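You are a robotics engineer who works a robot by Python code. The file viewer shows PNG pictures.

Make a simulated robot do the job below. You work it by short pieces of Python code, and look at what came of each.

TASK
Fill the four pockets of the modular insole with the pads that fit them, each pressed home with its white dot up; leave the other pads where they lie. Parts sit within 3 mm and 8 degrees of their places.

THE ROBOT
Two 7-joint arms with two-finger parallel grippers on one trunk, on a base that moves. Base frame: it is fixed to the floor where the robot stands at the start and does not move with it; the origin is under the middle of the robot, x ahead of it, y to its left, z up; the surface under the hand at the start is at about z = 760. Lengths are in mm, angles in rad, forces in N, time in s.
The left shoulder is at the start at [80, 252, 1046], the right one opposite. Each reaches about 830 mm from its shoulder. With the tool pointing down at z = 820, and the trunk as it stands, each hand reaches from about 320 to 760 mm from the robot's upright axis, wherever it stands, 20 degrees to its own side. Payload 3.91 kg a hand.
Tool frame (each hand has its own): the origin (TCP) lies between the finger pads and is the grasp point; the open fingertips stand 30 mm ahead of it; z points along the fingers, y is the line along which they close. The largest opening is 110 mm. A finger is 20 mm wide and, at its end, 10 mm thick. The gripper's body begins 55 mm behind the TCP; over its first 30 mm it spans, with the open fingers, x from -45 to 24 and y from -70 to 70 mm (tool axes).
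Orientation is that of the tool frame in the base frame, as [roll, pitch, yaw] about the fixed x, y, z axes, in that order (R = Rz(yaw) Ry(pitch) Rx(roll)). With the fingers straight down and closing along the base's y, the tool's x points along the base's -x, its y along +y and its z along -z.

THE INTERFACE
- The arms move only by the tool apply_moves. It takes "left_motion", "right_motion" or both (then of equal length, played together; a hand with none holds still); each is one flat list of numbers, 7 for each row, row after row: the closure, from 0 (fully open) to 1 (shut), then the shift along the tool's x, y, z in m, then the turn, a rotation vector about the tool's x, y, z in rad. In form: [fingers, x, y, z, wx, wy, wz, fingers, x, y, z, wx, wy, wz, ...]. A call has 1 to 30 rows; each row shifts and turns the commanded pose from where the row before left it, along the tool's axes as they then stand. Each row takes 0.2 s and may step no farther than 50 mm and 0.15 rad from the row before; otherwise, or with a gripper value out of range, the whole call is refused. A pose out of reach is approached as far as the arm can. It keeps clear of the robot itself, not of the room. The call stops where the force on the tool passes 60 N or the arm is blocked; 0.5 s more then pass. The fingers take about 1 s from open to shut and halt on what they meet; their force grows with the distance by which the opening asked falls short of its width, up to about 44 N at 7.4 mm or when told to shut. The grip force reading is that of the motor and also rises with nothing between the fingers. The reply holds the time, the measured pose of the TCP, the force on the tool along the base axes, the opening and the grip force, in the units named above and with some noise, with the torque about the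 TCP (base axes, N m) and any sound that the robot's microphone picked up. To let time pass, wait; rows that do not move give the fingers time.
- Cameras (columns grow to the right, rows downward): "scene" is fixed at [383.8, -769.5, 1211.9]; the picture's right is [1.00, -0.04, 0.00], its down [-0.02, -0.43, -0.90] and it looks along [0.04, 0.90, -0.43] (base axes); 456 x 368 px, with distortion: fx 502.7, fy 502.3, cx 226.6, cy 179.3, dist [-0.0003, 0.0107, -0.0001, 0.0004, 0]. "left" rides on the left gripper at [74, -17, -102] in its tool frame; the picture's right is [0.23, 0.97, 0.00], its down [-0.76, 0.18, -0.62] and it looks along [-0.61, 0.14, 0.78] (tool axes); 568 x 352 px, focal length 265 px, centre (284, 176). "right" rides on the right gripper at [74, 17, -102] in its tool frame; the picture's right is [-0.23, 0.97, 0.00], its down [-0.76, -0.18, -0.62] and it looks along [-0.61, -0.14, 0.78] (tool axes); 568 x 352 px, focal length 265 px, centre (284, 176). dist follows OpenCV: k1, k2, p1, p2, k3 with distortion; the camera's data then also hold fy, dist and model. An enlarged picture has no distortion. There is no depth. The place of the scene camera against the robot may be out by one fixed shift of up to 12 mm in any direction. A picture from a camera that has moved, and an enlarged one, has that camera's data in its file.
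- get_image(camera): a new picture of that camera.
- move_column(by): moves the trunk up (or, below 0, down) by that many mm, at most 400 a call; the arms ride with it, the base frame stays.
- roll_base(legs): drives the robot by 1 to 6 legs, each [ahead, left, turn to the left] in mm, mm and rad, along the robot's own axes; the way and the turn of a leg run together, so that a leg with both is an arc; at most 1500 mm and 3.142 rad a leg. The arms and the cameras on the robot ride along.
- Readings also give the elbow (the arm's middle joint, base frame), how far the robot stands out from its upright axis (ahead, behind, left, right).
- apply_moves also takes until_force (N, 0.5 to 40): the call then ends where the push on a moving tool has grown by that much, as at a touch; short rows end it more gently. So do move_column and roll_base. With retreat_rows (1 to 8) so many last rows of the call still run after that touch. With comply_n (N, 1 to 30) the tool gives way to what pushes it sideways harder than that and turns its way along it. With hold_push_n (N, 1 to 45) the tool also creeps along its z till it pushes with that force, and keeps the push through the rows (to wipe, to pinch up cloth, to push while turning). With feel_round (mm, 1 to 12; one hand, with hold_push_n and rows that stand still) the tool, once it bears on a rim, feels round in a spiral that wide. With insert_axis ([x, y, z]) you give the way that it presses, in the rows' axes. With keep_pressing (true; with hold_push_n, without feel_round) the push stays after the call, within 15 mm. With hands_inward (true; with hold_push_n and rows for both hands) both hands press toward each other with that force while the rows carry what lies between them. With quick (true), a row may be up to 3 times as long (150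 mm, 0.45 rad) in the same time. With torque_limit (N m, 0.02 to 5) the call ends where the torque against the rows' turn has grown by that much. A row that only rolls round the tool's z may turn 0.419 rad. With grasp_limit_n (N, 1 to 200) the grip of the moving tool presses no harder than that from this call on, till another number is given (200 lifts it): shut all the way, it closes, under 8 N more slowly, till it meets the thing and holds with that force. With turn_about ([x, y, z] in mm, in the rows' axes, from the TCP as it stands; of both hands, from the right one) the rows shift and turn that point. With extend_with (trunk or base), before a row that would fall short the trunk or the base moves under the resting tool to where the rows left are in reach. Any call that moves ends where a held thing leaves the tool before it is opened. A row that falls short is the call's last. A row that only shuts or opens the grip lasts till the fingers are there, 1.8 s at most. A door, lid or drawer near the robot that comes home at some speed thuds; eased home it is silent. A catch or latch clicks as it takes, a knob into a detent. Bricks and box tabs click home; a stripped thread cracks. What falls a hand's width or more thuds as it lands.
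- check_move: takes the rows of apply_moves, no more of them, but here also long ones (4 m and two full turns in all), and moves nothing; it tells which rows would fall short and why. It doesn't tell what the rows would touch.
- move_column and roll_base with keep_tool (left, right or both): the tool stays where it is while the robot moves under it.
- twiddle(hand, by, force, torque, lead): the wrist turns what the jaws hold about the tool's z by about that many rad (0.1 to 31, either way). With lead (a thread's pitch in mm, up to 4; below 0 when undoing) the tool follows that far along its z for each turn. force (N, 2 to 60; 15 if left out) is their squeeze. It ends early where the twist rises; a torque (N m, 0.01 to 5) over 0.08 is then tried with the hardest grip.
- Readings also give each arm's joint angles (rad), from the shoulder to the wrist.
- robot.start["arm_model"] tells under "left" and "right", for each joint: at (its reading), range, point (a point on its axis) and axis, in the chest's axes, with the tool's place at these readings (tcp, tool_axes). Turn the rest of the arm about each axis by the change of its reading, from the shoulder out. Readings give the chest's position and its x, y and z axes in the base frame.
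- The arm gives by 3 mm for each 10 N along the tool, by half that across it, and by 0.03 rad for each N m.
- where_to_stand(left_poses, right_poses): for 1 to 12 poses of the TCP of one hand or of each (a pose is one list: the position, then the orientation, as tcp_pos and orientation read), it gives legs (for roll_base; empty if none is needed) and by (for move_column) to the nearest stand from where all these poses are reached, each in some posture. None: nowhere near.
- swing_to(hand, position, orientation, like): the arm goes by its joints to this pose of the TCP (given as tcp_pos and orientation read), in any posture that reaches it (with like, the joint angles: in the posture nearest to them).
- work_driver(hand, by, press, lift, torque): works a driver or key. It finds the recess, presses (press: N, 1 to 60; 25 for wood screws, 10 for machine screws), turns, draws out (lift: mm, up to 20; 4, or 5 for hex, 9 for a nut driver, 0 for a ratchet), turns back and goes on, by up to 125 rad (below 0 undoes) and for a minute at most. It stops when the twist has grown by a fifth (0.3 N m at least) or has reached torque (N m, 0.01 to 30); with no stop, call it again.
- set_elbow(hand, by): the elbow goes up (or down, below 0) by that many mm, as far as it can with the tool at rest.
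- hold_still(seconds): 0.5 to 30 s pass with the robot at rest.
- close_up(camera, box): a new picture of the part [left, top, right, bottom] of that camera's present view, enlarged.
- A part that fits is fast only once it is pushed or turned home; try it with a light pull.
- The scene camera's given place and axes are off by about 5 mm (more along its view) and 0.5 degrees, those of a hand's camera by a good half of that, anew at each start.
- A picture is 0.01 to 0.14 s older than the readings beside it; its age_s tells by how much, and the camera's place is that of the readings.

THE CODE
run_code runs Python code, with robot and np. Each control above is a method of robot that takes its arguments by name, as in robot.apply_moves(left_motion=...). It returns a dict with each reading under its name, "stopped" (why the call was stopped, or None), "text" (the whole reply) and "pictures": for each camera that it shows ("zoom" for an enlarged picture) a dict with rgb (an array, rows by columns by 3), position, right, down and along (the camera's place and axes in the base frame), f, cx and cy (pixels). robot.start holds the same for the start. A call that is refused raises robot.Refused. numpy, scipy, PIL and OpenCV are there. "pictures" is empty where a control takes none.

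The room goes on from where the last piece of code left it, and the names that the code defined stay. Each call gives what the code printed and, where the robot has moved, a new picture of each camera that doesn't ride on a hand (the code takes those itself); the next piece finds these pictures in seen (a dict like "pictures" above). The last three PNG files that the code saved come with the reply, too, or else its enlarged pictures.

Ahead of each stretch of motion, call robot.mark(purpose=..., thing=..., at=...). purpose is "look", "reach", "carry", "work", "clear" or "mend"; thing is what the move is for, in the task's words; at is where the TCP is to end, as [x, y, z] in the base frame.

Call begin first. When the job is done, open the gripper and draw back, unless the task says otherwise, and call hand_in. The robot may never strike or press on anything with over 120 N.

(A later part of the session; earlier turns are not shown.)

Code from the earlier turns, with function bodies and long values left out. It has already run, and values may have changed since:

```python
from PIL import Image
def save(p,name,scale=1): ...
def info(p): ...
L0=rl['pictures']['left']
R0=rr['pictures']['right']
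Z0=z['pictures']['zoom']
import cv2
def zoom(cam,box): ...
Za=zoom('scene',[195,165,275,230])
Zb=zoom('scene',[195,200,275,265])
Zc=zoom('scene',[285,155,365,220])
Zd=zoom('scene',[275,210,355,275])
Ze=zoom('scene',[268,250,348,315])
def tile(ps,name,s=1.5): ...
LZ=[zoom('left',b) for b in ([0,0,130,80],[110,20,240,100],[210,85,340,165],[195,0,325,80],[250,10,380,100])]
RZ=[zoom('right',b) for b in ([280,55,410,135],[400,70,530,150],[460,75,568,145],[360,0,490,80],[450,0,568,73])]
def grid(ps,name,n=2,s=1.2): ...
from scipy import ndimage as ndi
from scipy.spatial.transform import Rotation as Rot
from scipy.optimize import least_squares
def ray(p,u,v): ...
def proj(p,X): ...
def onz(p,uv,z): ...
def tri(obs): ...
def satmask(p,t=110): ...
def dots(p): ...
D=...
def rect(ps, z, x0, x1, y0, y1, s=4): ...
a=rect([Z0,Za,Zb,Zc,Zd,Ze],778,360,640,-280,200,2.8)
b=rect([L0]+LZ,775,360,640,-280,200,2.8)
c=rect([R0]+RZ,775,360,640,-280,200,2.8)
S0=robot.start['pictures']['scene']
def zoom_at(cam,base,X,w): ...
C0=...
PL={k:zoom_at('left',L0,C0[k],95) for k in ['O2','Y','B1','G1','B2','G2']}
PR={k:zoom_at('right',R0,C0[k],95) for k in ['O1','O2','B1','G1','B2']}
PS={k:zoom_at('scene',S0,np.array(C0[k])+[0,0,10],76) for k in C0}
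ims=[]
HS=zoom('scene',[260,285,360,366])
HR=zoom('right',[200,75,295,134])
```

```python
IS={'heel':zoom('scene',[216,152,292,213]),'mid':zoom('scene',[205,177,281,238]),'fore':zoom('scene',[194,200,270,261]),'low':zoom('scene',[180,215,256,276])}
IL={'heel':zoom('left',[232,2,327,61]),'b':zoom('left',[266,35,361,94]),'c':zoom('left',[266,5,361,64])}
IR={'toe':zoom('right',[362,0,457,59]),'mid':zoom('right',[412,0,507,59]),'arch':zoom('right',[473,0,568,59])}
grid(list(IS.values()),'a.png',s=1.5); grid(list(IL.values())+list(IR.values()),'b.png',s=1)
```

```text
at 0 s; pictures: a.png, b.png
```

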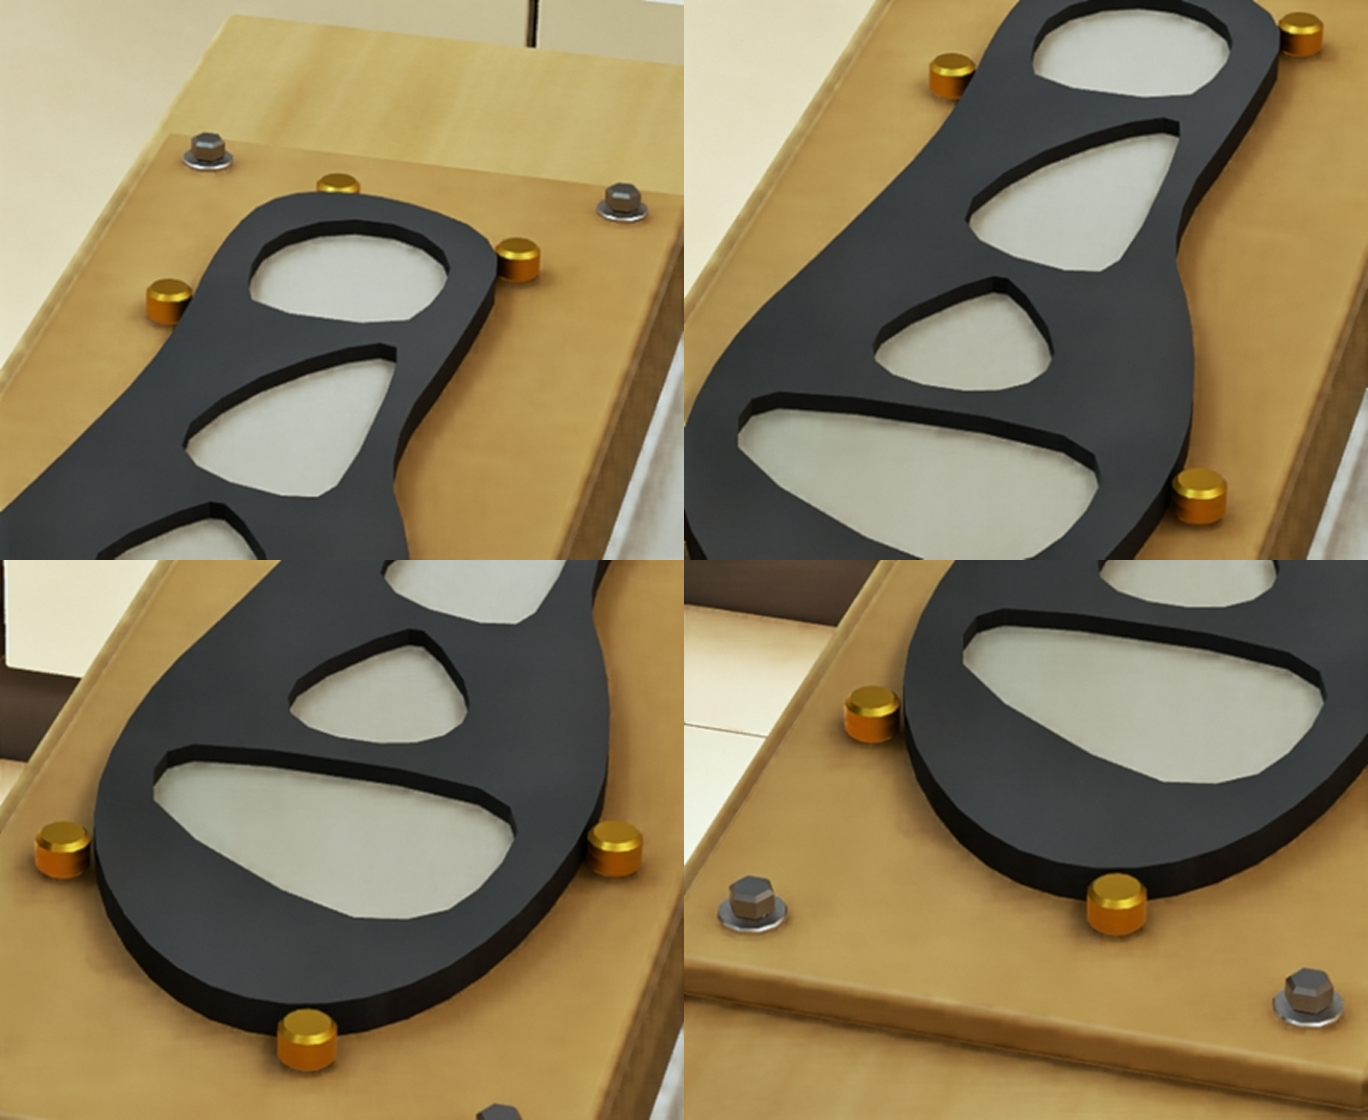

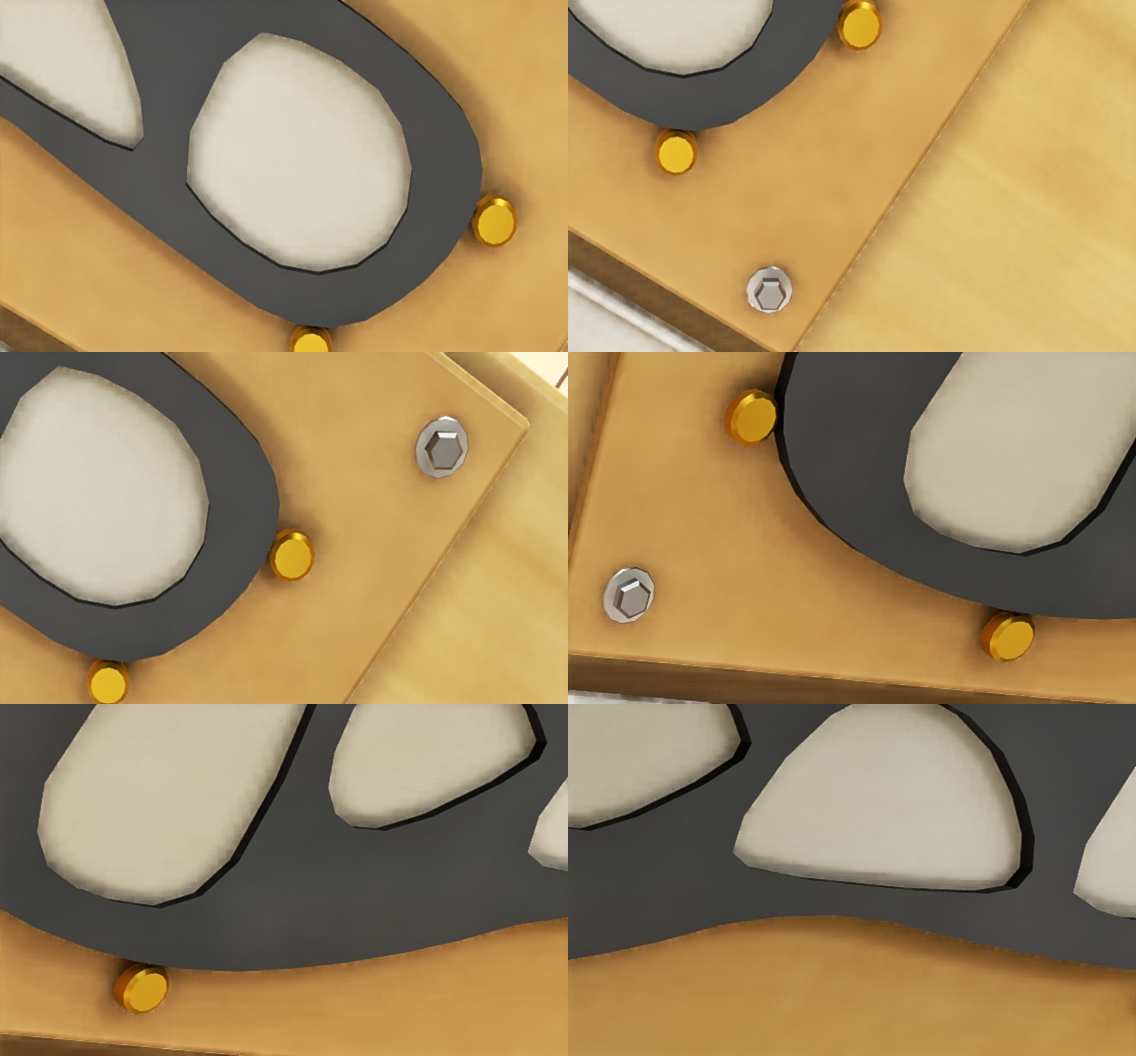

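```python
def s15(U,V,ox=0,oy=0): return ((U-ox+.5)/1.5-.5,(V-oy+.5)/1.5-.5)
OB=[]
def add(n,cam,p,uv,s=1.0): OB.append((n,cam,p,np.array(uv,float),s))
for k,uv in dict(O2=(289.8,86.5),Y=(259.2,184.6),B1=(279,173.3),G1=(284.6,170.9),B2=(290.8,175.7),G2=(287.4,177.4)).items(): add(k,'left',PL[k],uv,.5)
for k,uv in dict(O1=(294,188.8),O2=(295.1,189.1),B1=(282,193.8),G1=(289.7,193.8),B2=(335.8,196.5)).items(): add(k,'right',PR[k],uv,.5)
for k,uv in dict(O2=(215.2,164.9),Y=(246.4,180.2),B1=(225.3,169.1),G1=(220.3,167.7),B2=(224,165.5),G2=(227.8,168.8)).items(): add(k,'scene',PS[k],uv,.5)
for k,uv in dict(pHE=(338,181),pHR=(517,245),pHL=(169,286),bA=(208,138),bB=(623,189),cH=(413,319),cA=(396,348),cH2=(251,299)).items(): add(k,'scene',IS['heel'],s15(*uv))
for k,uv in dict(pTL=(62,833),pTR=(616,831),pT=(307,1021)).items(): add(k,'scene',IS['fore'],s15(*uv,0,560))
for k,uv in dict(bC=(751,885),bD=(1309,978)).items(): add(k,'scene',IS['low'],s15(*uv,684,560))
add('pHE','left',IL['heel'],(495,225));add('pHR','left',IL['b'],(108,155));add('bB','left',IL['b'],(202,296));add('bA','left',IL['c'],(444,102))
add('pT','right',IR['toe'],(186,67));add('pTR','right',IR['toe'],(444,286));add('bD','right',IR['toe'],(65,249))
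add('cH','left',IL['heel'],(186,184));add('cH','right',IR['arch'],(505,187));add('cA','left',IL['heel'],(132,150));add('cA','right',IR['arch'],(449,184));add('cH2','left',IL['heel'],(261,33))
def corr(p,c):
    q=dict(p); R=Rot.from_rotvec(c[3:]).as_matrix()
    q['position']=p['position']+c[:3]
    for k in('right','down','along'): q[k]=R@p[k]
    return q
names=sorted({o[0] for o in OB}); cams=['left','right','scene']
X0=np.array([onz([o for o in OB if o[0]==n][0][2],[o for o in OB if o[0]==n][0][3],780)[0] for n in names])
def res(x):
    cs=x[:18].reshape(3,6);X=dict(zip(names,x[18:].reshape(-1,3)));r=[]
    for n,cam,p,uv,s in OB: r+=list((proj(corr(p,cs[cams.index(cam)]),X[n])-uv)/s)
    for i,(a,b) in enumerate([(2,.004),(2,.004),(8,.007)]): r+=list(cs[i,:3]/a)+list(cs[i,3:]/b)
    for g in 'pbc':
        zs=np.array([X[n][2] for n in names if n[0]==g]); r+=list((zs-zs.mean())/.1)
    return np.array(r)
sol=least_squares(res,np.r_[np.zeros(18),X0.ravel()],x_scale='jac')
CS=dict(zip(cams,sol.x[:18].reshape(3,6))); XP=dict(zip(names,sol.x[18:].reshape(-1,3)))
for k,c in CS.items(): print(k,c[:3],np.degrees(c[3:]))
for k,v in XP.items(): print(k,v)
print(np.abs(sol.fun).max(),np.sqrt((sol.fun**2).mean()))
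print('hex top',tri([(corr(HS,CS['scene']),(190,79)),(corr(HR,CS['right']),(841-568,268))]))
```

```text
left [ 0.63 -0.12  2.01] [ 0.2  -0.23  0.14]
right [-0.56  0.16 -1.38] [ 0.06  0.21 -0.05]
scene [ -1.07  -0.72 -10.15] [-0.34 -0.47 -0.08]
B1 [555.38 -70.08 772.51]
B2 [620.28  84.92 772.54]
G1 [589.02   8.16 772.6 ]
G2 [639.86 165.04 772.54]
O1 [ 37625.1    2805.88 -83794.3 ]
O2 [ 528.36 -172.91  772.43]
Y [ 570.   -132.83  772.41]
bA [454.93 175.35 771.99]
bB [545.98 145.68 771.97]
bC [ 355.58 -129.57  771.98]
bD [ 447.34 -159.52  771.99]
cA [486.52  67.1  772.86]
cH [490.48  79.79 772.84]
cH2 [458.38  90.13 772.87]
pHE [482.27 149.2  773.07]
pHL [440.86  96.74 773.07]
pHR [518.27 115.02 773.07]
pT [ 416.93 -133.7   773.08]
pTL [375.78 -72.1  773.07]
pTR [475.27 -74.73 773.07]
3.092105582331385 0.544914926262063
hex top (array([ 485.39, -344.63,  847.33]), [0.33, 0.33])
at 0 s; pictures: none, as the robot has not moved
```

```python
from scipy.spatial import ConvexHull, HalfspaceIntersection
TH=np.radians(np.arange(0,360,2)); DIRS=np.c_[np.cos(TH),np.sin(TH)]
def up(im,k=3): return cv2.resize(im.astype(np.float32),None,fx=k,fy=k,interpolation=cv2.INTER_CUBIC)
def contour_of(m,seed,k=3):
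    lab,n=ndi.label(m); l=lab[int(seed[1]*k),int(seed[0]*k)]
    assert l>0
    c=max(cv2.findContours((lab==l).astype(np.uint8),cv2.RETR_EXTERNAL,cv2.CHAIN_APPROX_NONE)[0],key=len)[:,0,:].astype(float)
    return (c+.5)/k-.5
def pad_contour(p,X,t=0.5):
    im=up(p['rgb']); mx=im.max(2);mn=im.min(2); s=(mx-mn)/(mx+1)
    m=ndi.binary_fill_holes(ndi.binary_opening(s>t,iterations=3))
    return contour_of(m,proj(p,np.array(X,float)))
def pocket_contour(p,X,t=100):
    g=up(p['rgb']).mean(2)
    return contour_of(ndi.binary_opening(g>t,iterations=2),proj(p,np.array(X,float)))
def sup(P): return (P[:,:2]@DIRS.T).max(0)
def poly(h):
    c=2*(DIRS*h[:,None]).mean(0)
    P=HalfspaceIntersection(np.c_[DIRS,-h],c).intersections
    return P[ConvexHull(P).vertices]
def cent(P):
    x,y=P[:,0],P[:,1];x1,y1=np.roll(x,-1),np.roll(y,-1);cr=x*y1-x1*y;A=cr.sum()/2
    return np.array([((x+x1)*cr).sum(),((y+y1)*cr).sum()])/(6*A),A
# wall heights from the scene view
p=corr(IS['fore'],CS['scene']); g=p['rgb'].mean(2)
for u in (160,200,240): print(u,np.round(g[118:155,u-1:u+2].mean(1)).astype(int))
p=corr(PS['B1'],CS['scene']); save(p,'a.png',3)
print(XP['B1'])
```

```text
160 [ 58  58  57  57  58  60  49  25  16  18  17  18  16  18  17  16  14  24  77 132 133 129 134 138 143 147 154 159 161 163 164 164 164 165 165 164 163]
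200 [ 60  59  59  59  60  61  60  61  61  62  58  35  15  14  15  14  15  15  15  15  15  11  45 102 128 129 128 133 141 148 151 154 159 163 165 166 167]
240 [182 168  91  52  59  59  60  59  59  59  59  60  60  61  60  62  58  32  14  15  16  16  15  16  16  15  15  11  46 106 127 129 132 139 147 155 158]
[555.38 -70.08 772.51]
at 0 s; pictures: a.png
```

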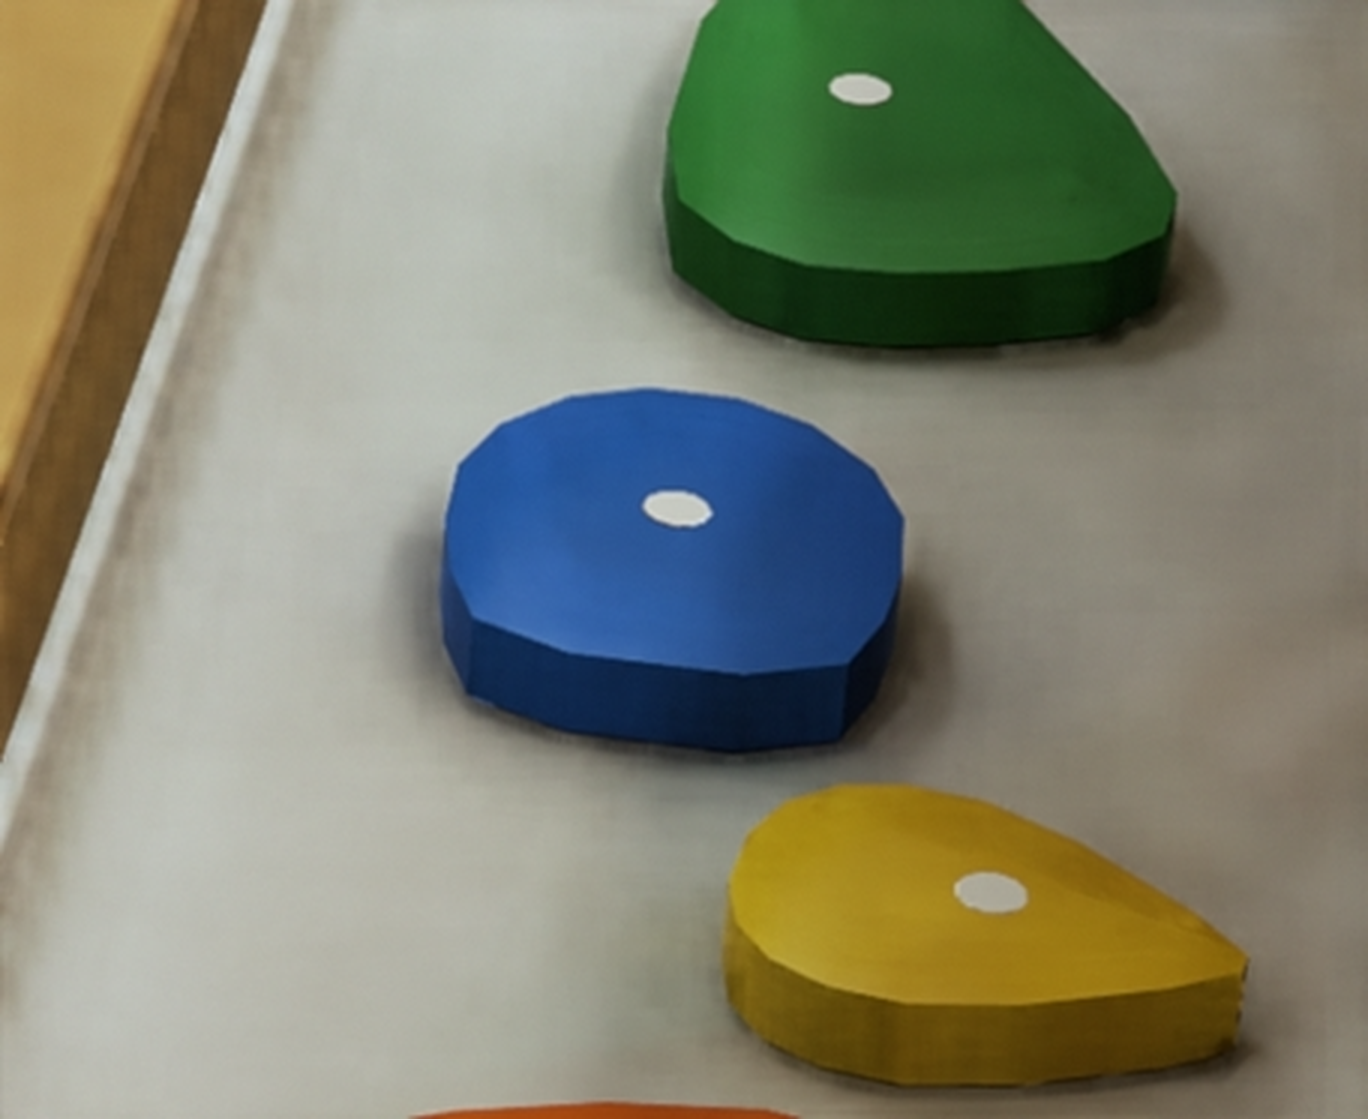

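```python
def s3(U,V): return ((U+.5)/3-.5,(V+.5)/3-.5)
def fromrect(p,k,U,V):
    x,y,z=C0[k]; return proj(p,np.array([x+45-V/4,y+45-U/4,771.]))
pS=corr(PS['B1'],CS['scene']);pL=corr(PL['B1'],CS['left']);pR=corr(PR['B1'],CS['right'])
print('top',tri([(pS,s3(471,617)),(pL,fromrect(PL['B1'],'B1',244,269)),(pR,fromrect(PR['B1'],'B1',242,245))]))
print('top2',tri([(pS,s3(849,664)),(pL,fromrect(PL['B1'],'B1',279,142))]))
print('bot',tri([(pS,s3(467,692)),(pR,fromrect(PR['B1'],'B1',253,260))]))
p=corr(IS['fore'],CS['scene']); X=onz(p,(200,118+10.9),772.86)[0]; print(proj(p,X),proj(p,X-[0,0,4]),'edge',118+22.45)
ZB,ZT=760.5,768.5; ZI,ZF=772.86,769.0
PAD={}
for k in C0:
    hs=[]
    for cam,P in(('left',PL),('right',PR)):
        if k in P and (k,cam) not in (('O2','left'),):
            p=corr(P[k],CS[cam]); c=pad_contour(p,C0[k],0.45 if k[0]!='G' else .42)
            hs.append(np.minimum(sup(onz(p,c,ZB)),sup(onz(p,c,ZT))))
    if len(hs)>1: print(k,'view diff',np.percentile(hs[0]-hs[1],[5,50,95]))
    PAD[k]=poly(np.min(hs,0)); print(k,cent(PAD[k]))
PC={'heel':('heel',(480,105,771)),'arch':('mid',(465,35,771)),'met':('mid',(436,-17,771)),'fore':('fore',(428,-65,771))}
POC={}
for k,(n,X) in PC.items():
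    p=corr(IS[n],CS['scene']); c=pocket_contour(p,X,95)
    POC[k]=poly(np.maximum(sup(onz(p,c,ZI)),sup(onz(p,c,ZF)))); print(k,cent(POC[k]))
def R2(a): return np.array([[np.cos(a),-np.sin(a)],[np.sin(a),np.cos(a)]])
def match(A,B):
    ca=cent(A)[0];hb=sup(B);best=None;M=np.c_[DIRS,np.ones(len(DIRS))];Mi=np.linalg.pinv(M)
    for a in np.radians(np.arange(-180,180,.25)):
        d=hb-sup((A-ca)@R2(a).T); s=Mi@d; e=np.sqrt(((d-M@s)**2).mean())
        if best is None or e<best[0]: best=(e,np.degrees(a),s)
    return best
for k in POC:
    for j in PAD:
        e,a,s=match(PAD[j],POC[k])
        if e<1.6: print(k,j,'rms %.2f turn %.1f'%(e,a),'centre',s[:2],'clear %.2f'%s[2])
```

```text
top (array([534.04, -85.56, 770.76]), [0.18, 0.16, 0.27])
top2 (array([566.13, -94.17, 770.78]), [0.13, 0.13])
bot (array([534.22, -85.13, 762.76]), [0.04, 0.04])
[200.05 128.99] [199.92 141.37] edge 140.45
O1 (array([ 512.84, -248.51]), np.float64(1797.860750054242))
O2 (array([ 531.85, -176.34]), np.float64(1791.6460571315474))
Y (array([ 568.48, -132.96]), np.float64(1059.0253876166898))
B1 view diff [-2.24  0.05  2.16]
B1 (array([556.2 , -70.92]), np.float64(1574.3798285460598))
G1 view diff [-2.15 -0.09  2.08]
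G1 (array([594.27,   6.66]), np.float64(2512.759808330972))
B2 view diff [-1.96  0.06  1.98]
B2 (array([620.53,  86.06]), np.float64(2494.888333008901))
code9:10: RuntimeWarning: divide by zero encountered in divide
  im=up(p['rgb']); mx=im.max(2);mn=im.min(2); s=(mx-mn)/(mx+1)
G2 (array([639.55, 169.28]), np.float64(2604.49256100841))
heel (array([480.3 , 103.65]), np.float64(1757.369969372612))
arch (array([463.08,  35.48]), np.float64(1833.5935208201122))
met (array([436.91, -21.98]), np.float64(1085.4998099992274))
fore (array([425.31, -70.33]), np.float64(2709.75840636083))
heel Y rms 1.29 turn 95.2 centre [479.94 102.64] clear 4.88
heel B1 rms 0.50 turn -2.2 centre [480.33 103.63] clear 1.35
heel B2 rms 0.55 turn 81.0 centre [480.33 103.64] clear -4.68
arch O1 rms 0.19 turn 49.5 centre [463.15  35.33] clear 0.23
met Y rms 0.15 turn 95.5 centre [436.89 -21.99] clear 0.23
met B1 rms 1.53 turn -1.2 centre [437.27 -20.99] clear -3.30
met B2 rms 1.17 turn 81.0 centre [437.27 -20.99] clear -9.33
fore G1 rms 0.48 turn 59.5 centre [425.1  -70.42] clear 1.08
fore G2 rms 1.19 turn 137.2 centre [425.58 -69.97] clear 0.57
at 0 s; pictures: none, as the robot has not moved
```

```python
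ZB,ZT=762.76,770.76; ZI,ZF=772.86,769.1
def pad_contour(p,X,t=0.5):
    im=np.clip(up(p['rgb']),0,255); mx=im.max(2);mn=im.min(2); s=(mx-mn)/(mx+1)
    m=ndi.binary_fill_holes(ndi.binary_opening(s>t,iterations=3))
    return contour_of(m,proj(p,np.array(X,float)))
for k in C0:
    hs=[]
    for cam,P in(('left',PL),('right',PR)):
        if k in P and (k,cam) not in (('O2','left'),):
            p=corr(P[k],CS[cam]); c=pad_contour(p,C0[k],0.45 if k[0]!='G' else .42)
            hs.append(np.minimum(sup(onz(p,c,ZB)),sup(onz(p,c,ZT))))
    if len(hs)>1: print(k,'view diff',np.percentile(hs[0]-hs[1],[5,50,95]))
    PAD[k]=poly(np.mean(hs,0)); print(k,cent(PAD[k]))
for k,(n,X) in PC.items():
    p=corr(IS[n],CS['scene']); c=pocket_contour(p,X,85)
    POC[k]=poly(np.maximum(sup(onz(p,c,ZI)),sup(onz(p,c,ZF))))
MT={}
for k in POC:
    for j in PAD:
        e,a,s=match(PAD[j],POC[k]); MT[k,j]=(e,a,s)
        if abs(s[2])<2: print(k,j,'rms %.2f turn %.1f'%(e,a),'centre',s[:2],'clear %.2f'%s[2])
im=np.full((1050,1560,3),255,np.uint8)
def px(P): return np.round(np.c_[(210-P[:,1])*3,(700-P[:,0])*3]*16).astype(np.int32)
for k,P in list(PAD.items())+list(POC.items()):
    cv2.polylines(im,[px(P)],True,(0,0,0),1,cv2.LINE_AA,4); cv2.putText(im,k,tuple((px(P).mean(0)/16).astype(int)),0,.6,(0,0,0),1)
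for k,j in (('heel','B1'),('arch','O1'),('met','Y'),('fore','G1')):
    e,a,s=MT[k,j]; P=(PAD[j]-cent(PAD[j])[0])@R2(np.radians(a)).T+s[:2]; cv2.polylines(im,[px(P)],True,(255,0,0),1,cv2.LINE_AA,4)
Image.fromarray(im).save('a.png')
save(zoom('scene',[300,40,456,368]),'b.png',2)
```

```text
O1 (array([ 511.87, -248.56]), np.float64(1777.0203924126981))
O2 (array([ 530.78, -176.8 ]), np.float64(1770.430330945448))
Y (array([ 567.61, -131.71]), np.float64(1046.0700600310265))
B1 view diff [-0.29 -0.01  0.26]
B1 (array([555.18, -71.  ]), np.float64(1643.1138182330596))
G1 view diff [-1.1  -0.06  0.19]
G1 (array([593.08,   6.12]), np.float64(2577.77622887514))
B2 view diff [-0.12  0.    0.18]
B2 (array([619.24,  85.07]), np.float64(2591.136994872086))
G2 (array([638.28, 168.83]), np.float64(2573.8785377725435))
heel B1 rms 0.16 turn -2.5 centre [480.3  103.55] clear 0.82
arch O1 rms 0.19 turn 49.5 centre [463.16  35.26] clear 0.41
arch O2 rms 2.27 turn -109.5 centre [465.56  33.93] clear 0.43
arch B2 rms 4.79 turn 70.0 centre [465.67  36.92] clear -1.53
met Y rms 0.15 turn 95.5 centre [436.89 -22.04] clear 0.39
fore G1 rms 0.24 turn 59.8 centre [425.27 -70.48] clear 0.66
fore B2 rms 3.08 turn 151.8 centre [424.25 -69.37] clear 1.99
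fore G2 rms 1.17 turn 137.5 centre [425.56 -70.03] clear 0.76
at 0 s; pictures: a.png, b.png
```

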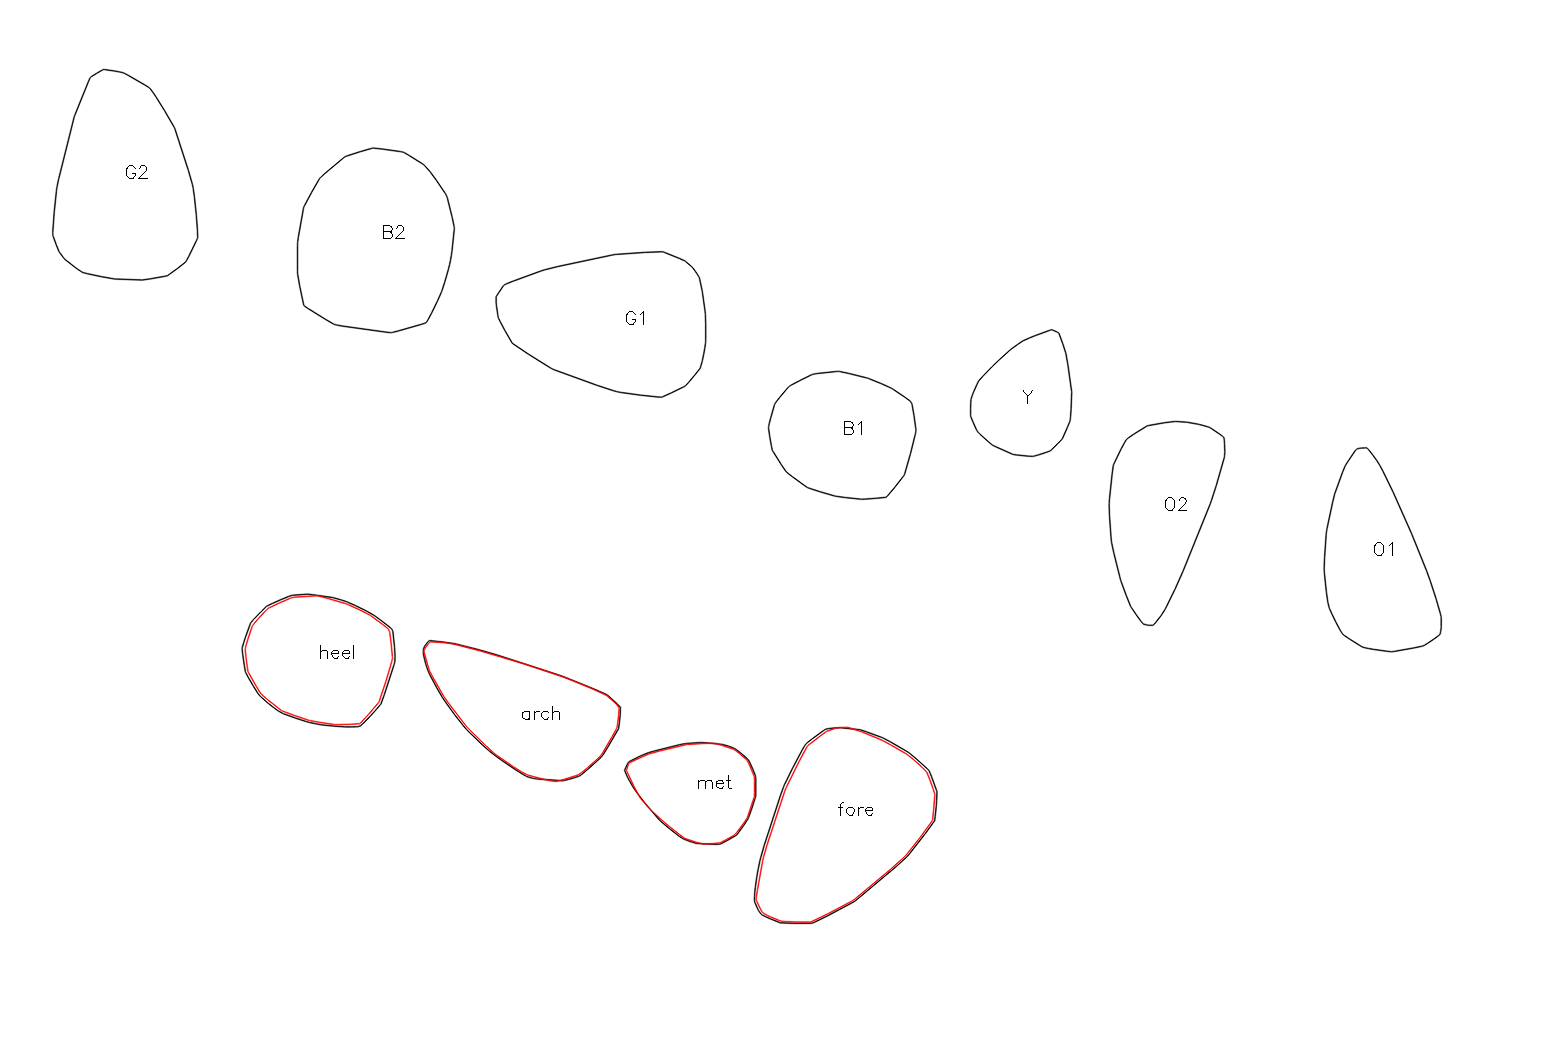

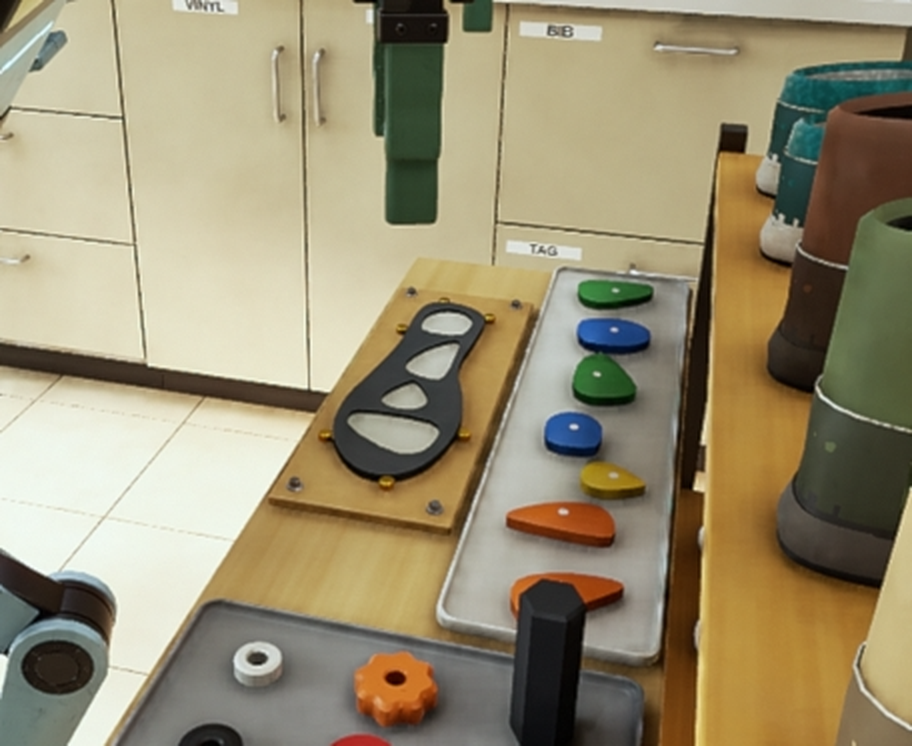

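```python
pr=corr(R0,CS['right']); ps=corr(S0,CS['scene']); pl=corr(L0,CS['left'])
def plane(p,a,b):
    o,d1=ray(p,*a);_,d2=ray(p,*b);n=np.cross(d1,d2);n/=np.linalg.norm(n);return n,n@o
n,d=plane(ps,(374,109),(365,365))
for p,uv in ((pr,(20,160)),(pr,(200,171)),(pr,(300,176.5)),(pr,(415,184)),(pl,(0,100)),(pl,(90,137)),(pl,(240,199))):
    o,r=ray(p,*uv); print(o+r*(d-n@o)/(n@r))
# grip directions: width of the pad within a 20 mm wide jaw
def dense(P,n=40): return np.vstack([np.linspace(P[i],P[(i+1)%len(P)],n) for i in range(len(P))])
def jaw(P,ang,off):
    c=cent(P)[0];Q=dense(P)-c;y=np.array([np.cos(ang),np.sin(ang)]);x=np.array([-y[1],y[0]])
    u=Q@x-off;v=Q@y;m=abs(u)<=10
    hi,lo=v[m].max(),v[m].min()
    a=u[m&(v>hi-.4)];b=u[m&(v<lo+.4)]
    return hi-lo,(hi+lo)/2,(a.min(),a.max()),(b.min(),b.max())
for k in('B1','O1','Y','G1'):
    h=sup(PAD[k]);w=h[:90]+h[90:]; print(k,'min width',w.min(),'at',2*w.argmin(),'max',w.max(),2*w.argmax())
    print(np.round(w[::3],1))
    a=np.radians(2*w.argmin())
    for off in(-15,-10,-5,0,5,10,15): r=jaw(PAD[k],a,off); print('  ',off,np.round(r[:2],1),np.round(r[2],1),np.round(r[3],1))
save(zoom('scene',[180,0,330,150]),'a.png',2)
```

```text
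[ 457.04 -643.57  881.27]
[ 529.24 -421.07  879.55]
[ 572.02 -289.73  876.97]
[ 623.33 -131.24  876.95]
[ 603.24 -192.32  880.  ]
[ 631.61 -104.7   879.94]
[694.28  89.08 880.53]
B1 min width 40.770466815780765 at 166 max 49.214943849352125 62
[42.6 43.4 45.2 46.5 47.4 48.2 48.9 49.1 48.8 48.9 49.2 49.1 48.4 48.4 49.  49.1 48.8 48.7 49.  48.8 48.  47.3 46.5 45.2 43.5 42.6 41.6 40.9 40.9
 41.6]
   -15 [40.4 -0.1] [ 7.1 10. ] [ 7.4 10. ]
   -10 [40.7  0. ] [3.1 9.9] [ 2.5 10. ]
   -5 [40.8  0.1] [-1.1 10. ] [-2.5  9.9]
   0 [40.8  0.1] [-6.1  6. ] [-7.5  6. ]
   5 [40.8  0.1] [-9.9  1. ] [-10.   1.]
   10 [40.8  0.1] [-10.  -4.] [-9.9 -4. ]
   15 [40.2  0.1] [-9.9 -7. ] [-10.   -7.2]
O1 min width 34.72512128257307 at 110 max 69.23563304378791 18
[67.9 68.5 68.9 69.2 68.9 67.9 66.3 64.5 62.  58.8 55.4 51.7 47.8 44.2 41.4 39.  37.2 35.9 34.8 35.2 38.9 43.2 47.6 51.5 55.  58.2 61.2 63.6 65.3
 66.7]
   -15 [31.3  1. ] [ 9.1 10. ] [3.9 9.7]
   -10 [32.8  1.6] [8.4 9.9] [1.6 9.7]
   -5 [34.2  2.1] [8.1 9.9] [-1.1  9.8]
   0 [34.7  2.2] [ 5.3 10. ] [-3.6  9.9]
   5 [34.7  2.2] [0.3 7.8] [-8.6  9.9]
   10 [34.7  2.2] [-4.7  2.8] [-9.9  9.9]
   15 [34.7  2.2] [-9.7 -2.2] [-9.9  4.9]
Y min width 33.36716301331627 at 66 max 43.490568588450515 162
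[42.2 41.3 40.  38.3 37.2 36.3 35.1 33.9 33.6 33.9 33.8 33.4 33.6 33.7 33.6 33.7 34.3 35.4 36.6 38.2 39.9 41.2 42.1 42.6 43.2 43.4 43.2 43.5 43.3
 42.7]
   -15 [28.8 -0. ] [ 9. 10.] [ 9. 10.]
   -10 [32.5 -0.1] [ 8.9 10. ] [ 8.9 10. ]
   -5 [33.4 -0.1] [ 5.2 10. ] [ 5. 10.]
   0 [33.4 -0.1] [0.2 8.4] [-0.   8.8]
   5 [33.4 -0.1] [-4.8  3.4] [-5.   3.8]
   10 [33.4 -0.1] [-9.8 -1.6] [-10.   -1.2]
   15 [33.4 -0.1] [-10.   -6.6] [-9.9 -6.2]
G1 min width 48.307608942525576 at 174 max 72.02238268020383 70
[48.5 48.9 49.8 52.4 55.6 59.4 62.7 65.4 67.5 69.2 70.8 71.8 72.  71.6 71.  69.8 68.9 68.3 67.8 66.6 64.9 63.5 61.6 59.  56.  53.3 50.9 49.1 48.8
 48.3]
   -15 [42.2  0.1] [ 8.5 10. ] [8.9 9.8]
   -10 [44.8 -0.1] [8.1 9.9] [8.  9.9]
   -5 [46.6 -0. ] [ 7.4 10. ] [7.8 9.9]
   0 [47.6 -0.4] [3.3 9.9] [ 7.6 10. ]
   5 [48.3 -0.6] [-1.3 10. ] [ 6.4 10. ]
   10 [48.3 -0.6] [-6.3  9.7] [1.4 5.8]
   15 [48.3 -0.6] [-10.    4.7] [-3.6  0.8]
at 0 s; pictures: a.png
```

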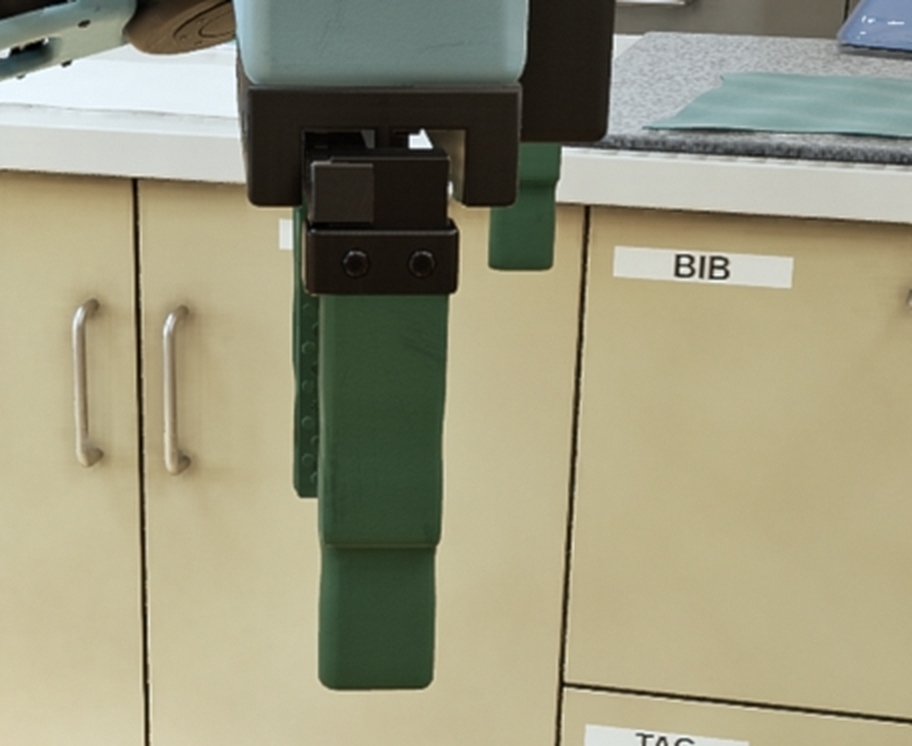

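```python
r=robot.get_image(camera='left'); print({k:v for k,v in r.items() if k!='pictures'})
ST=dict(robot.start)
def pose(h,r=None):
    r=r or ST; return np.array(r[h+'_tcp_pos'],float),Rot.from_euler('xyz',r[h+'_orientation']).as_matrix()
def Rpsi(d): return Rot.from_euler('z',d,degrees=True).as_matrix()@np.diag([-1.,1,-1])
def psi_of(R): return np.degrees(np.arctan2(R[1,1],R[0,1]))-90
def tips(h,r=None):
    r=r or ST; t,R=pose(h,r); g=r[h+'_finger_gap']/2
    return [t+np.array([[x,s*y,30] for x,y in((-10,g),(10,g),(10,g+10),(-10,g+10))])@R.T for s in(-1,1)]
def over(p,polys,s=1.5,col=(255,0,0)):
    im=cv2.resize(p['rgb'].astype(np.uint8),None,fx=s,fy=s,interpolation=cv2.INTER_CUBIC)
    for P in polys: cv2.polylines(im,[np.round(((proj(p,P)+.5)*s-.5)*16).astype(np.int32)],True,col,1,cv2.LINE_AA,4)
    return im
ims=[];FS={}
for h in('left','right'):
    FS[h]=zoom_at('scene',S0,tips(h)[0].mean(0)+[0,0,15],76); ims.append(over(corr(FS[h],CS['scene']),tips(h)))
grid(ims,'a.png',s=1)
ims=[];FH={}
for h,b in(('left',L0),('right',R0)):
    for i in(0,1):
        FH[h,i]=zoom_at(h,b,tips(h)[i].mean(0),110); ims.append(over(corr(FH[h,i],CS[h]),tips(h),1.2))
grid(ims,'b.png',s=1)
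nS=np.array([.951,-.309,0])
for uv in((248,200),(112,192),(352,206)): X=onz(pr,uv,885)[0]; print('boot',X,X@nS)
print(robot.where_to_stand(left_poses=[list(p)+list(Rot.from_matrix(Rpsi(a)).as_euler('xyz')) for p,a in(((555,-71,797),-14),((480,104,803),-16),((599,10,797),6),((420,-66,803),66))]))
```

```text
{'stopped': None, 'text': 'taken', 'taken': ''}
boot [ 591.65 -371.81  885.  ] 677.5496785053612
boot [ 532.12 -556.71  885.  ] 678.0714228655233
boot [ 639.07 -223.72  885.  ] 676.8880803306928
{'stopped': None, 'text': 'legs: [[75.0, 0.0, 0.0]]\nby: 0.0', 'legs': [[75.0, 0.0, 0.0]], 'by': 0.0, 'pictures': {}}
at 0 s; pictures: scene, a.png, b.png
```

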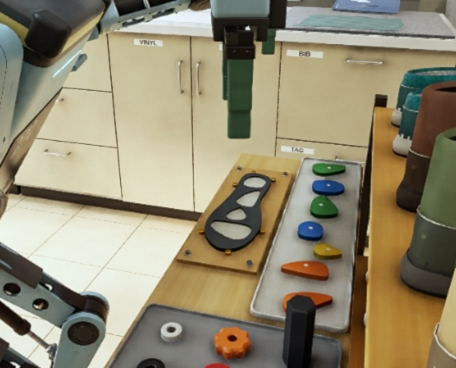

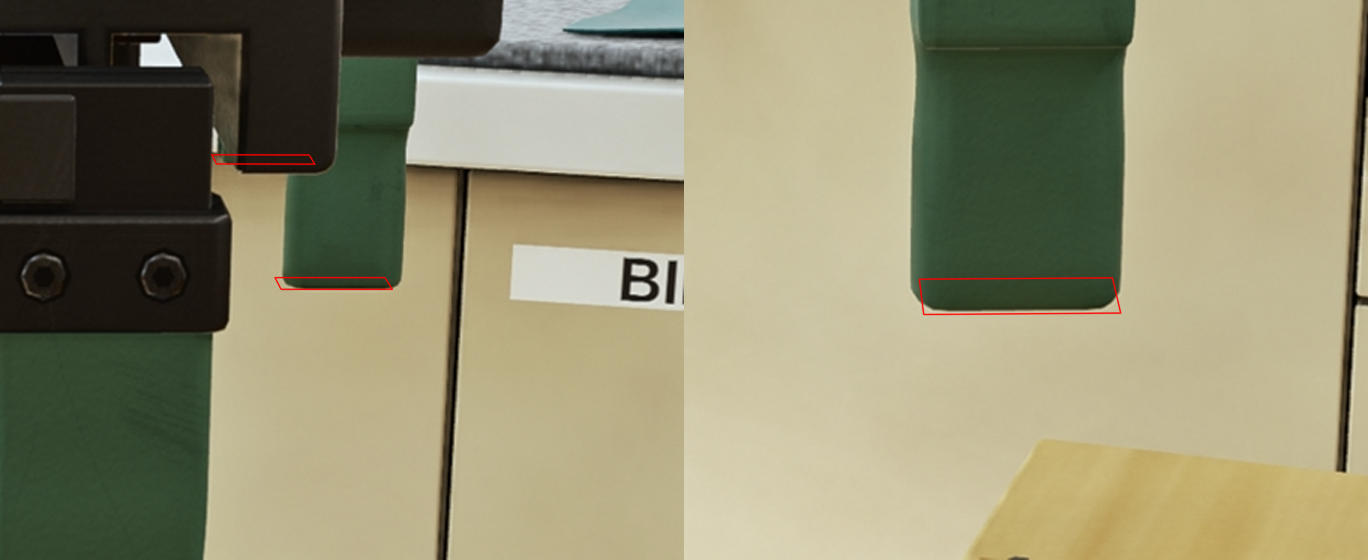

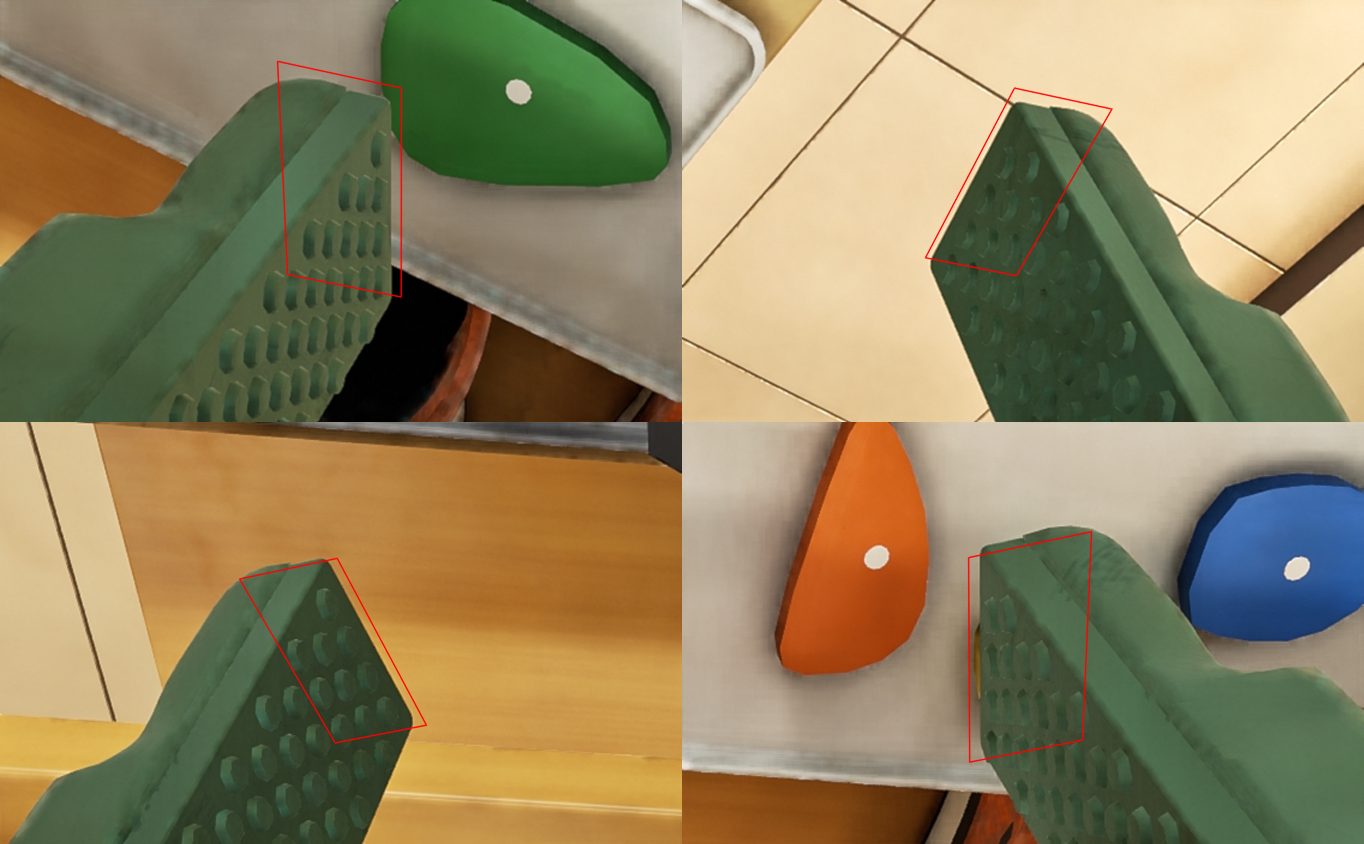

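```python
def rows_through(t,R,pts):
    out=[]
    for (t2,R2_,c) in pts:
        t2=np.array(t2,float)
        out+=[float(c)]+list(R.T@(t2-t)/1000)+list(Rot.from_matrix(R.T@R2_).as_rotvec()); t,R=t2,R2_
    return [float(x) for x in out]
def chk(h,seq):
    t,R=pose(h); r=robot.check_move(**{h+'_motion':rows_through(t,R,[(p,Rpsi(a),.5) for p,a in seq])}); print(h,r['text'])
def job(a,pa,b,pb): return [((a[0],a[1],840),pa),((a[0],a[1],797),pa),((a[0],a[1],840),pa),((b[0],b[1],840),pb),((b[0],b[1],802),pb),((b[0],b[1],840),pb)]
JB=job((555,-71),-14,(480,104),-16.5);JG=job((599,10),6,(425,-63),66);JO=job((504,-249),20,(458,29),69.5);JY=job((562,-130),-24,(436,-27),71.5)
for h in('left','right'):
    for n,J in zip('BGOY',(JB,JG,JO,JY)): print(n,end=' '); chk(h,J)
chk('right',JB+JG+JO+JY); chk('right',JO+JY+JB+JG)
```

```text
B left every row is in reach
G left every row is in reach
O left left hand would fall short: row 1, 2, 3, 4 (row 1: the arm would meet the robot's body; short by 128.0 mm and 0.105 rad; another posture of the arm reaches the last pose; with extend_with the robot looks for a place from which the rows are in reach)
Y left left hand would fall short: row 1, 2, 3 (row 1: the arm would meet the robot's body; short by 12.0 mm and 0.017 rad; another posture of the arm reaches the last pose; with extend_with the robot looks for a place from which the rows are in reach)
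B right right hand would fall short: row 1, 2, 3, 4, 5, 6 (row 1: joint 2 at its end (1 is at the shoulder); short by 104.0 mm and 0.07 rad; the last pose is in reach with the trunk moved by 50.0 mm; with extend_with the robot looks for a place from which the rows are in reach)
G right right hand would fall short: row 1, 2, 3, 4, 5, 6 (row 1: joint 2 at its end (1 is at the shoulder); short by 209.0 mm and 0.052 rad; another posture of the arm reaches the last pose; with extend_with the robot looks for a place from which the rows are in reach)
O right right hand would fall short: row 4, 5, 6 (row 4: joint 2 at its end (1 is at the shoulder); short by 153.0 mm and 0.471 rad; the last pose is in reach with the trunk moved by 50.0 mm; with extend_with the robot looks for a place from which the rows are in reach)
Y right right hand would fall short: row 1, 2, 3, 4, 5, 6 (row 1: joint 2 at its end (1 is at the shoulder); short by 43.0 mm and 0.052 rad; another posture of the arm reaches the last pose; with extend_with the robot looks for a place from which the rows are in reach)
right right hand would fall short: row 1, 2, 3, 4, 5, 6, 7, 8, 9, 10, 11, 12, 13, 16, 17, 18, 19, 20, 21, 22, 23, 24 (row 1: joint 2 at its end (1 is at the shoulder); short by 104.0 mm and 0.07 rad; another posture of the arm reaches the last pose; with extend_with the robot looks for a place from which the rows are in reach)
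right right hand would fall short: row 4, 5, 6, 7, 8, 9, 10, 11, 12, 13, 14, 15, 16, 17, 18, 19, 20, 21, 22, 23, 24 (row 4: joint 2 at its end (1 is at the shoulder); short by 153.0 mm and 0.471 rad; another posture of the arm reaches the last pose; with extend_with the robot looks for a place from which the rows are in reach)
at 0 s; pictures: scene
```

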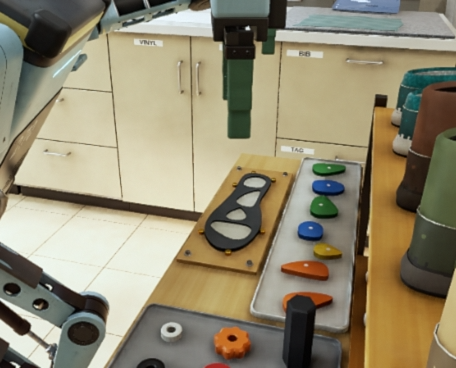

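```python
AM=robot.start['arm_model']
def fk(h,q,r=None):
    r=r or ST; m=AM[h]; R=np.eye(3);t=np.zeros(3);pts=[]
    for i in range(7):
        p=np.array(m['point'][i]);a=np.array(m['axis'][i]); pts.append(R@p+t)
        Ri=Rot.from_rotvec(a/np.linalg.norm(a)*(q[i]-m['at'][i])).as_matrix()
        t=R@(p-Ri@p)+t;R=R@Ri
    C=np.array(r['chest axes']).T;c=np.array(r['chest position'])
    return C@(R@np.array(m['tcp'])+t)+c,C@R@np.array(m['tool_axes']).T,np.array(pts)@C.T+c
def ik(h,t,R,q0,w=.5):
    lo,hi=np.array(AM[h]['range']).T
    def f(q):
        a,b,_=fk(h,q);return np.r_[a-t,300*Rot.from_matrix(b@R.T).as_rotvec(),w*(q-q0)]
    s=least_squares(f,np.clip(q0,lo+1e-3,hi-1e-3),bounds=(lo,hi));return s.x,np.linalg.norm(s.fun[:6])
q0=np.array(ST['right_joint angles']); t,R,P=fk('right',q0); print(t,P)
# self-motion from the start, elbow going down
q=q0.copy()
for ez in range(1270,1050,-20):
    lo,hi=np.array(AM['right']['range']).T
    def f(x):
        a,b,P=fk('right',x);return np.r_[a-t,300*Rot.from_matrix(b@R.T).as_rotvec(),.2*(P[3,2]-ez),.1*(x-q)]
    s=least_squares(f,q,bounds=(lo,hi));q=s.x;print(ez,q,fk('right',q)[2][3],round(np.linalg.norm(s.fun[:6]),1))
ql=np.array([1.9,0.7,1.1,1.6,-1.8,-1.7,-1.3])
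for seed in (ql,np.array([1.9,0.7,-1.1,1.6,1.8,-1.7,1.3])):
    for p,a in (JO[0],JO[3],JY[0],JY[3]):
        q,e=ik('right',np.array(p,float),Rpsi(a),seed); print(p,a,q,round(e,1),fk('right',q)[2][3])
```

```text
[ 415.56 -276.65 1066.67] [[  80.63 -181.5  1046.24]
 [  80.63 -251.5  1046.24]
 [ 102.81 -323.06 1112.21]
 [ 181.05 -477.04 1271.41]
 [ 267.72 -422.55 1280.49]
 [ 415.6  -276.79 1256.68]
 [ 415.62 -276.75 1201.66]]
1270 [ 0.25  2.34  0.69  2.    2.31 -1.46  0.78] [ 181.86 -478.08 1270.  ] 0.0
1250 [ 0.16  2.27  0.81  2.    2.26 -1.53  0.84] [ 193.44 -491.1  1250.  ] 0.0
1230 [ 0.06  2.22  0.95  2.    2.21 -1.6   0.9 ] [ 205.24 -501.22 1230.  ] 0.0
1210 [-0.05  2.18  1.1   2.    2.16 -1.67  0.94] [ 217.24 -508.75 1210.  ] 0.0
1190 [-0.18  2.15  1.26  2.    2.12 -1.74  0.99] [ 229.41 -513.9  1190.  ] 0.0
1170 [-0.32  2.14  1.43  2.    2.08 -1.81  1.03] [ 241.76 -516.79 1170.  ] 0.0
1150 [-0.46  2.13  1.6   2.    2.05 -1.88  1.07] [ 254.27 -517.47 1150.  ] 0.0
1130 [-0.6   2.14  1.78  2.    2.02 -1.95  1.11] [ 266.95 -515.93 1130.  ] 0.0
1110 [-0.7   2.16  1.9   2.    1.99 -2.01  1.14] [ 276.32 -513.45 1115.11] 0.3
1090 [-0.71  2.15  1.91  2.    1.99 -2.01  1.14] [ 276.43 -513.7  1113.84] 1.2
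1070 [-0.71  2.15  1.92  2.01  1.99 -2.01  1.14] [ 276.54 -513.94 1112.58] 2.2
(504, -249, 840) 20 [ 1.24 -0.4   0.41  1.77 -0.71 -2.01 -0.91] 93.6 [ 292.29 -132.37  816.76]
(458, 29, 840) 69.5 [ 2.11 -0.4   2.57  0.03 -2.41 -1.77 -0.82] 184.3 [ 391.97 -136.57 1007.33]
(562, -130, 840) -24 [ 2.53 -0.4   2.57  1.04 -2.32 -1.29  0.14] 99.4 [ 380.71 -136.57 1137.88]
(436, -27, 840) 71.5 [ 2.1  -0.4   2.57  0.03 -2.48 -1.83 -0.85] 201.4 [ 391.71 -136.57 1005.31]
(504, -249, 840) 20 [ 1.88  0.87 -1.28  1.89  1.44 -1.71  0.64] 0.0 [ 311.25 -487.17  992.15]
(458, 29, 840) 69.5 [ 2.    0.16 -1.46  1.69  1.44 -1.68  0.3 ] 0.0 [ 410.9  -274.74 1001.15]
(562, -130, 840) -24 [ 1.96  0.48 -1.34  1.56  1.4  -1.71  1.47] 0.0 [ 384.51 -379.96  993.26]
(436, -27, 840) 71.5 [ 1.97  0.33 -1.43  1.9   1.44 -1.7   0.3 ] 0.0 [ 400.73 -331.5   993.42]
at 0 s; pictures: none, as the robot has not moved
```

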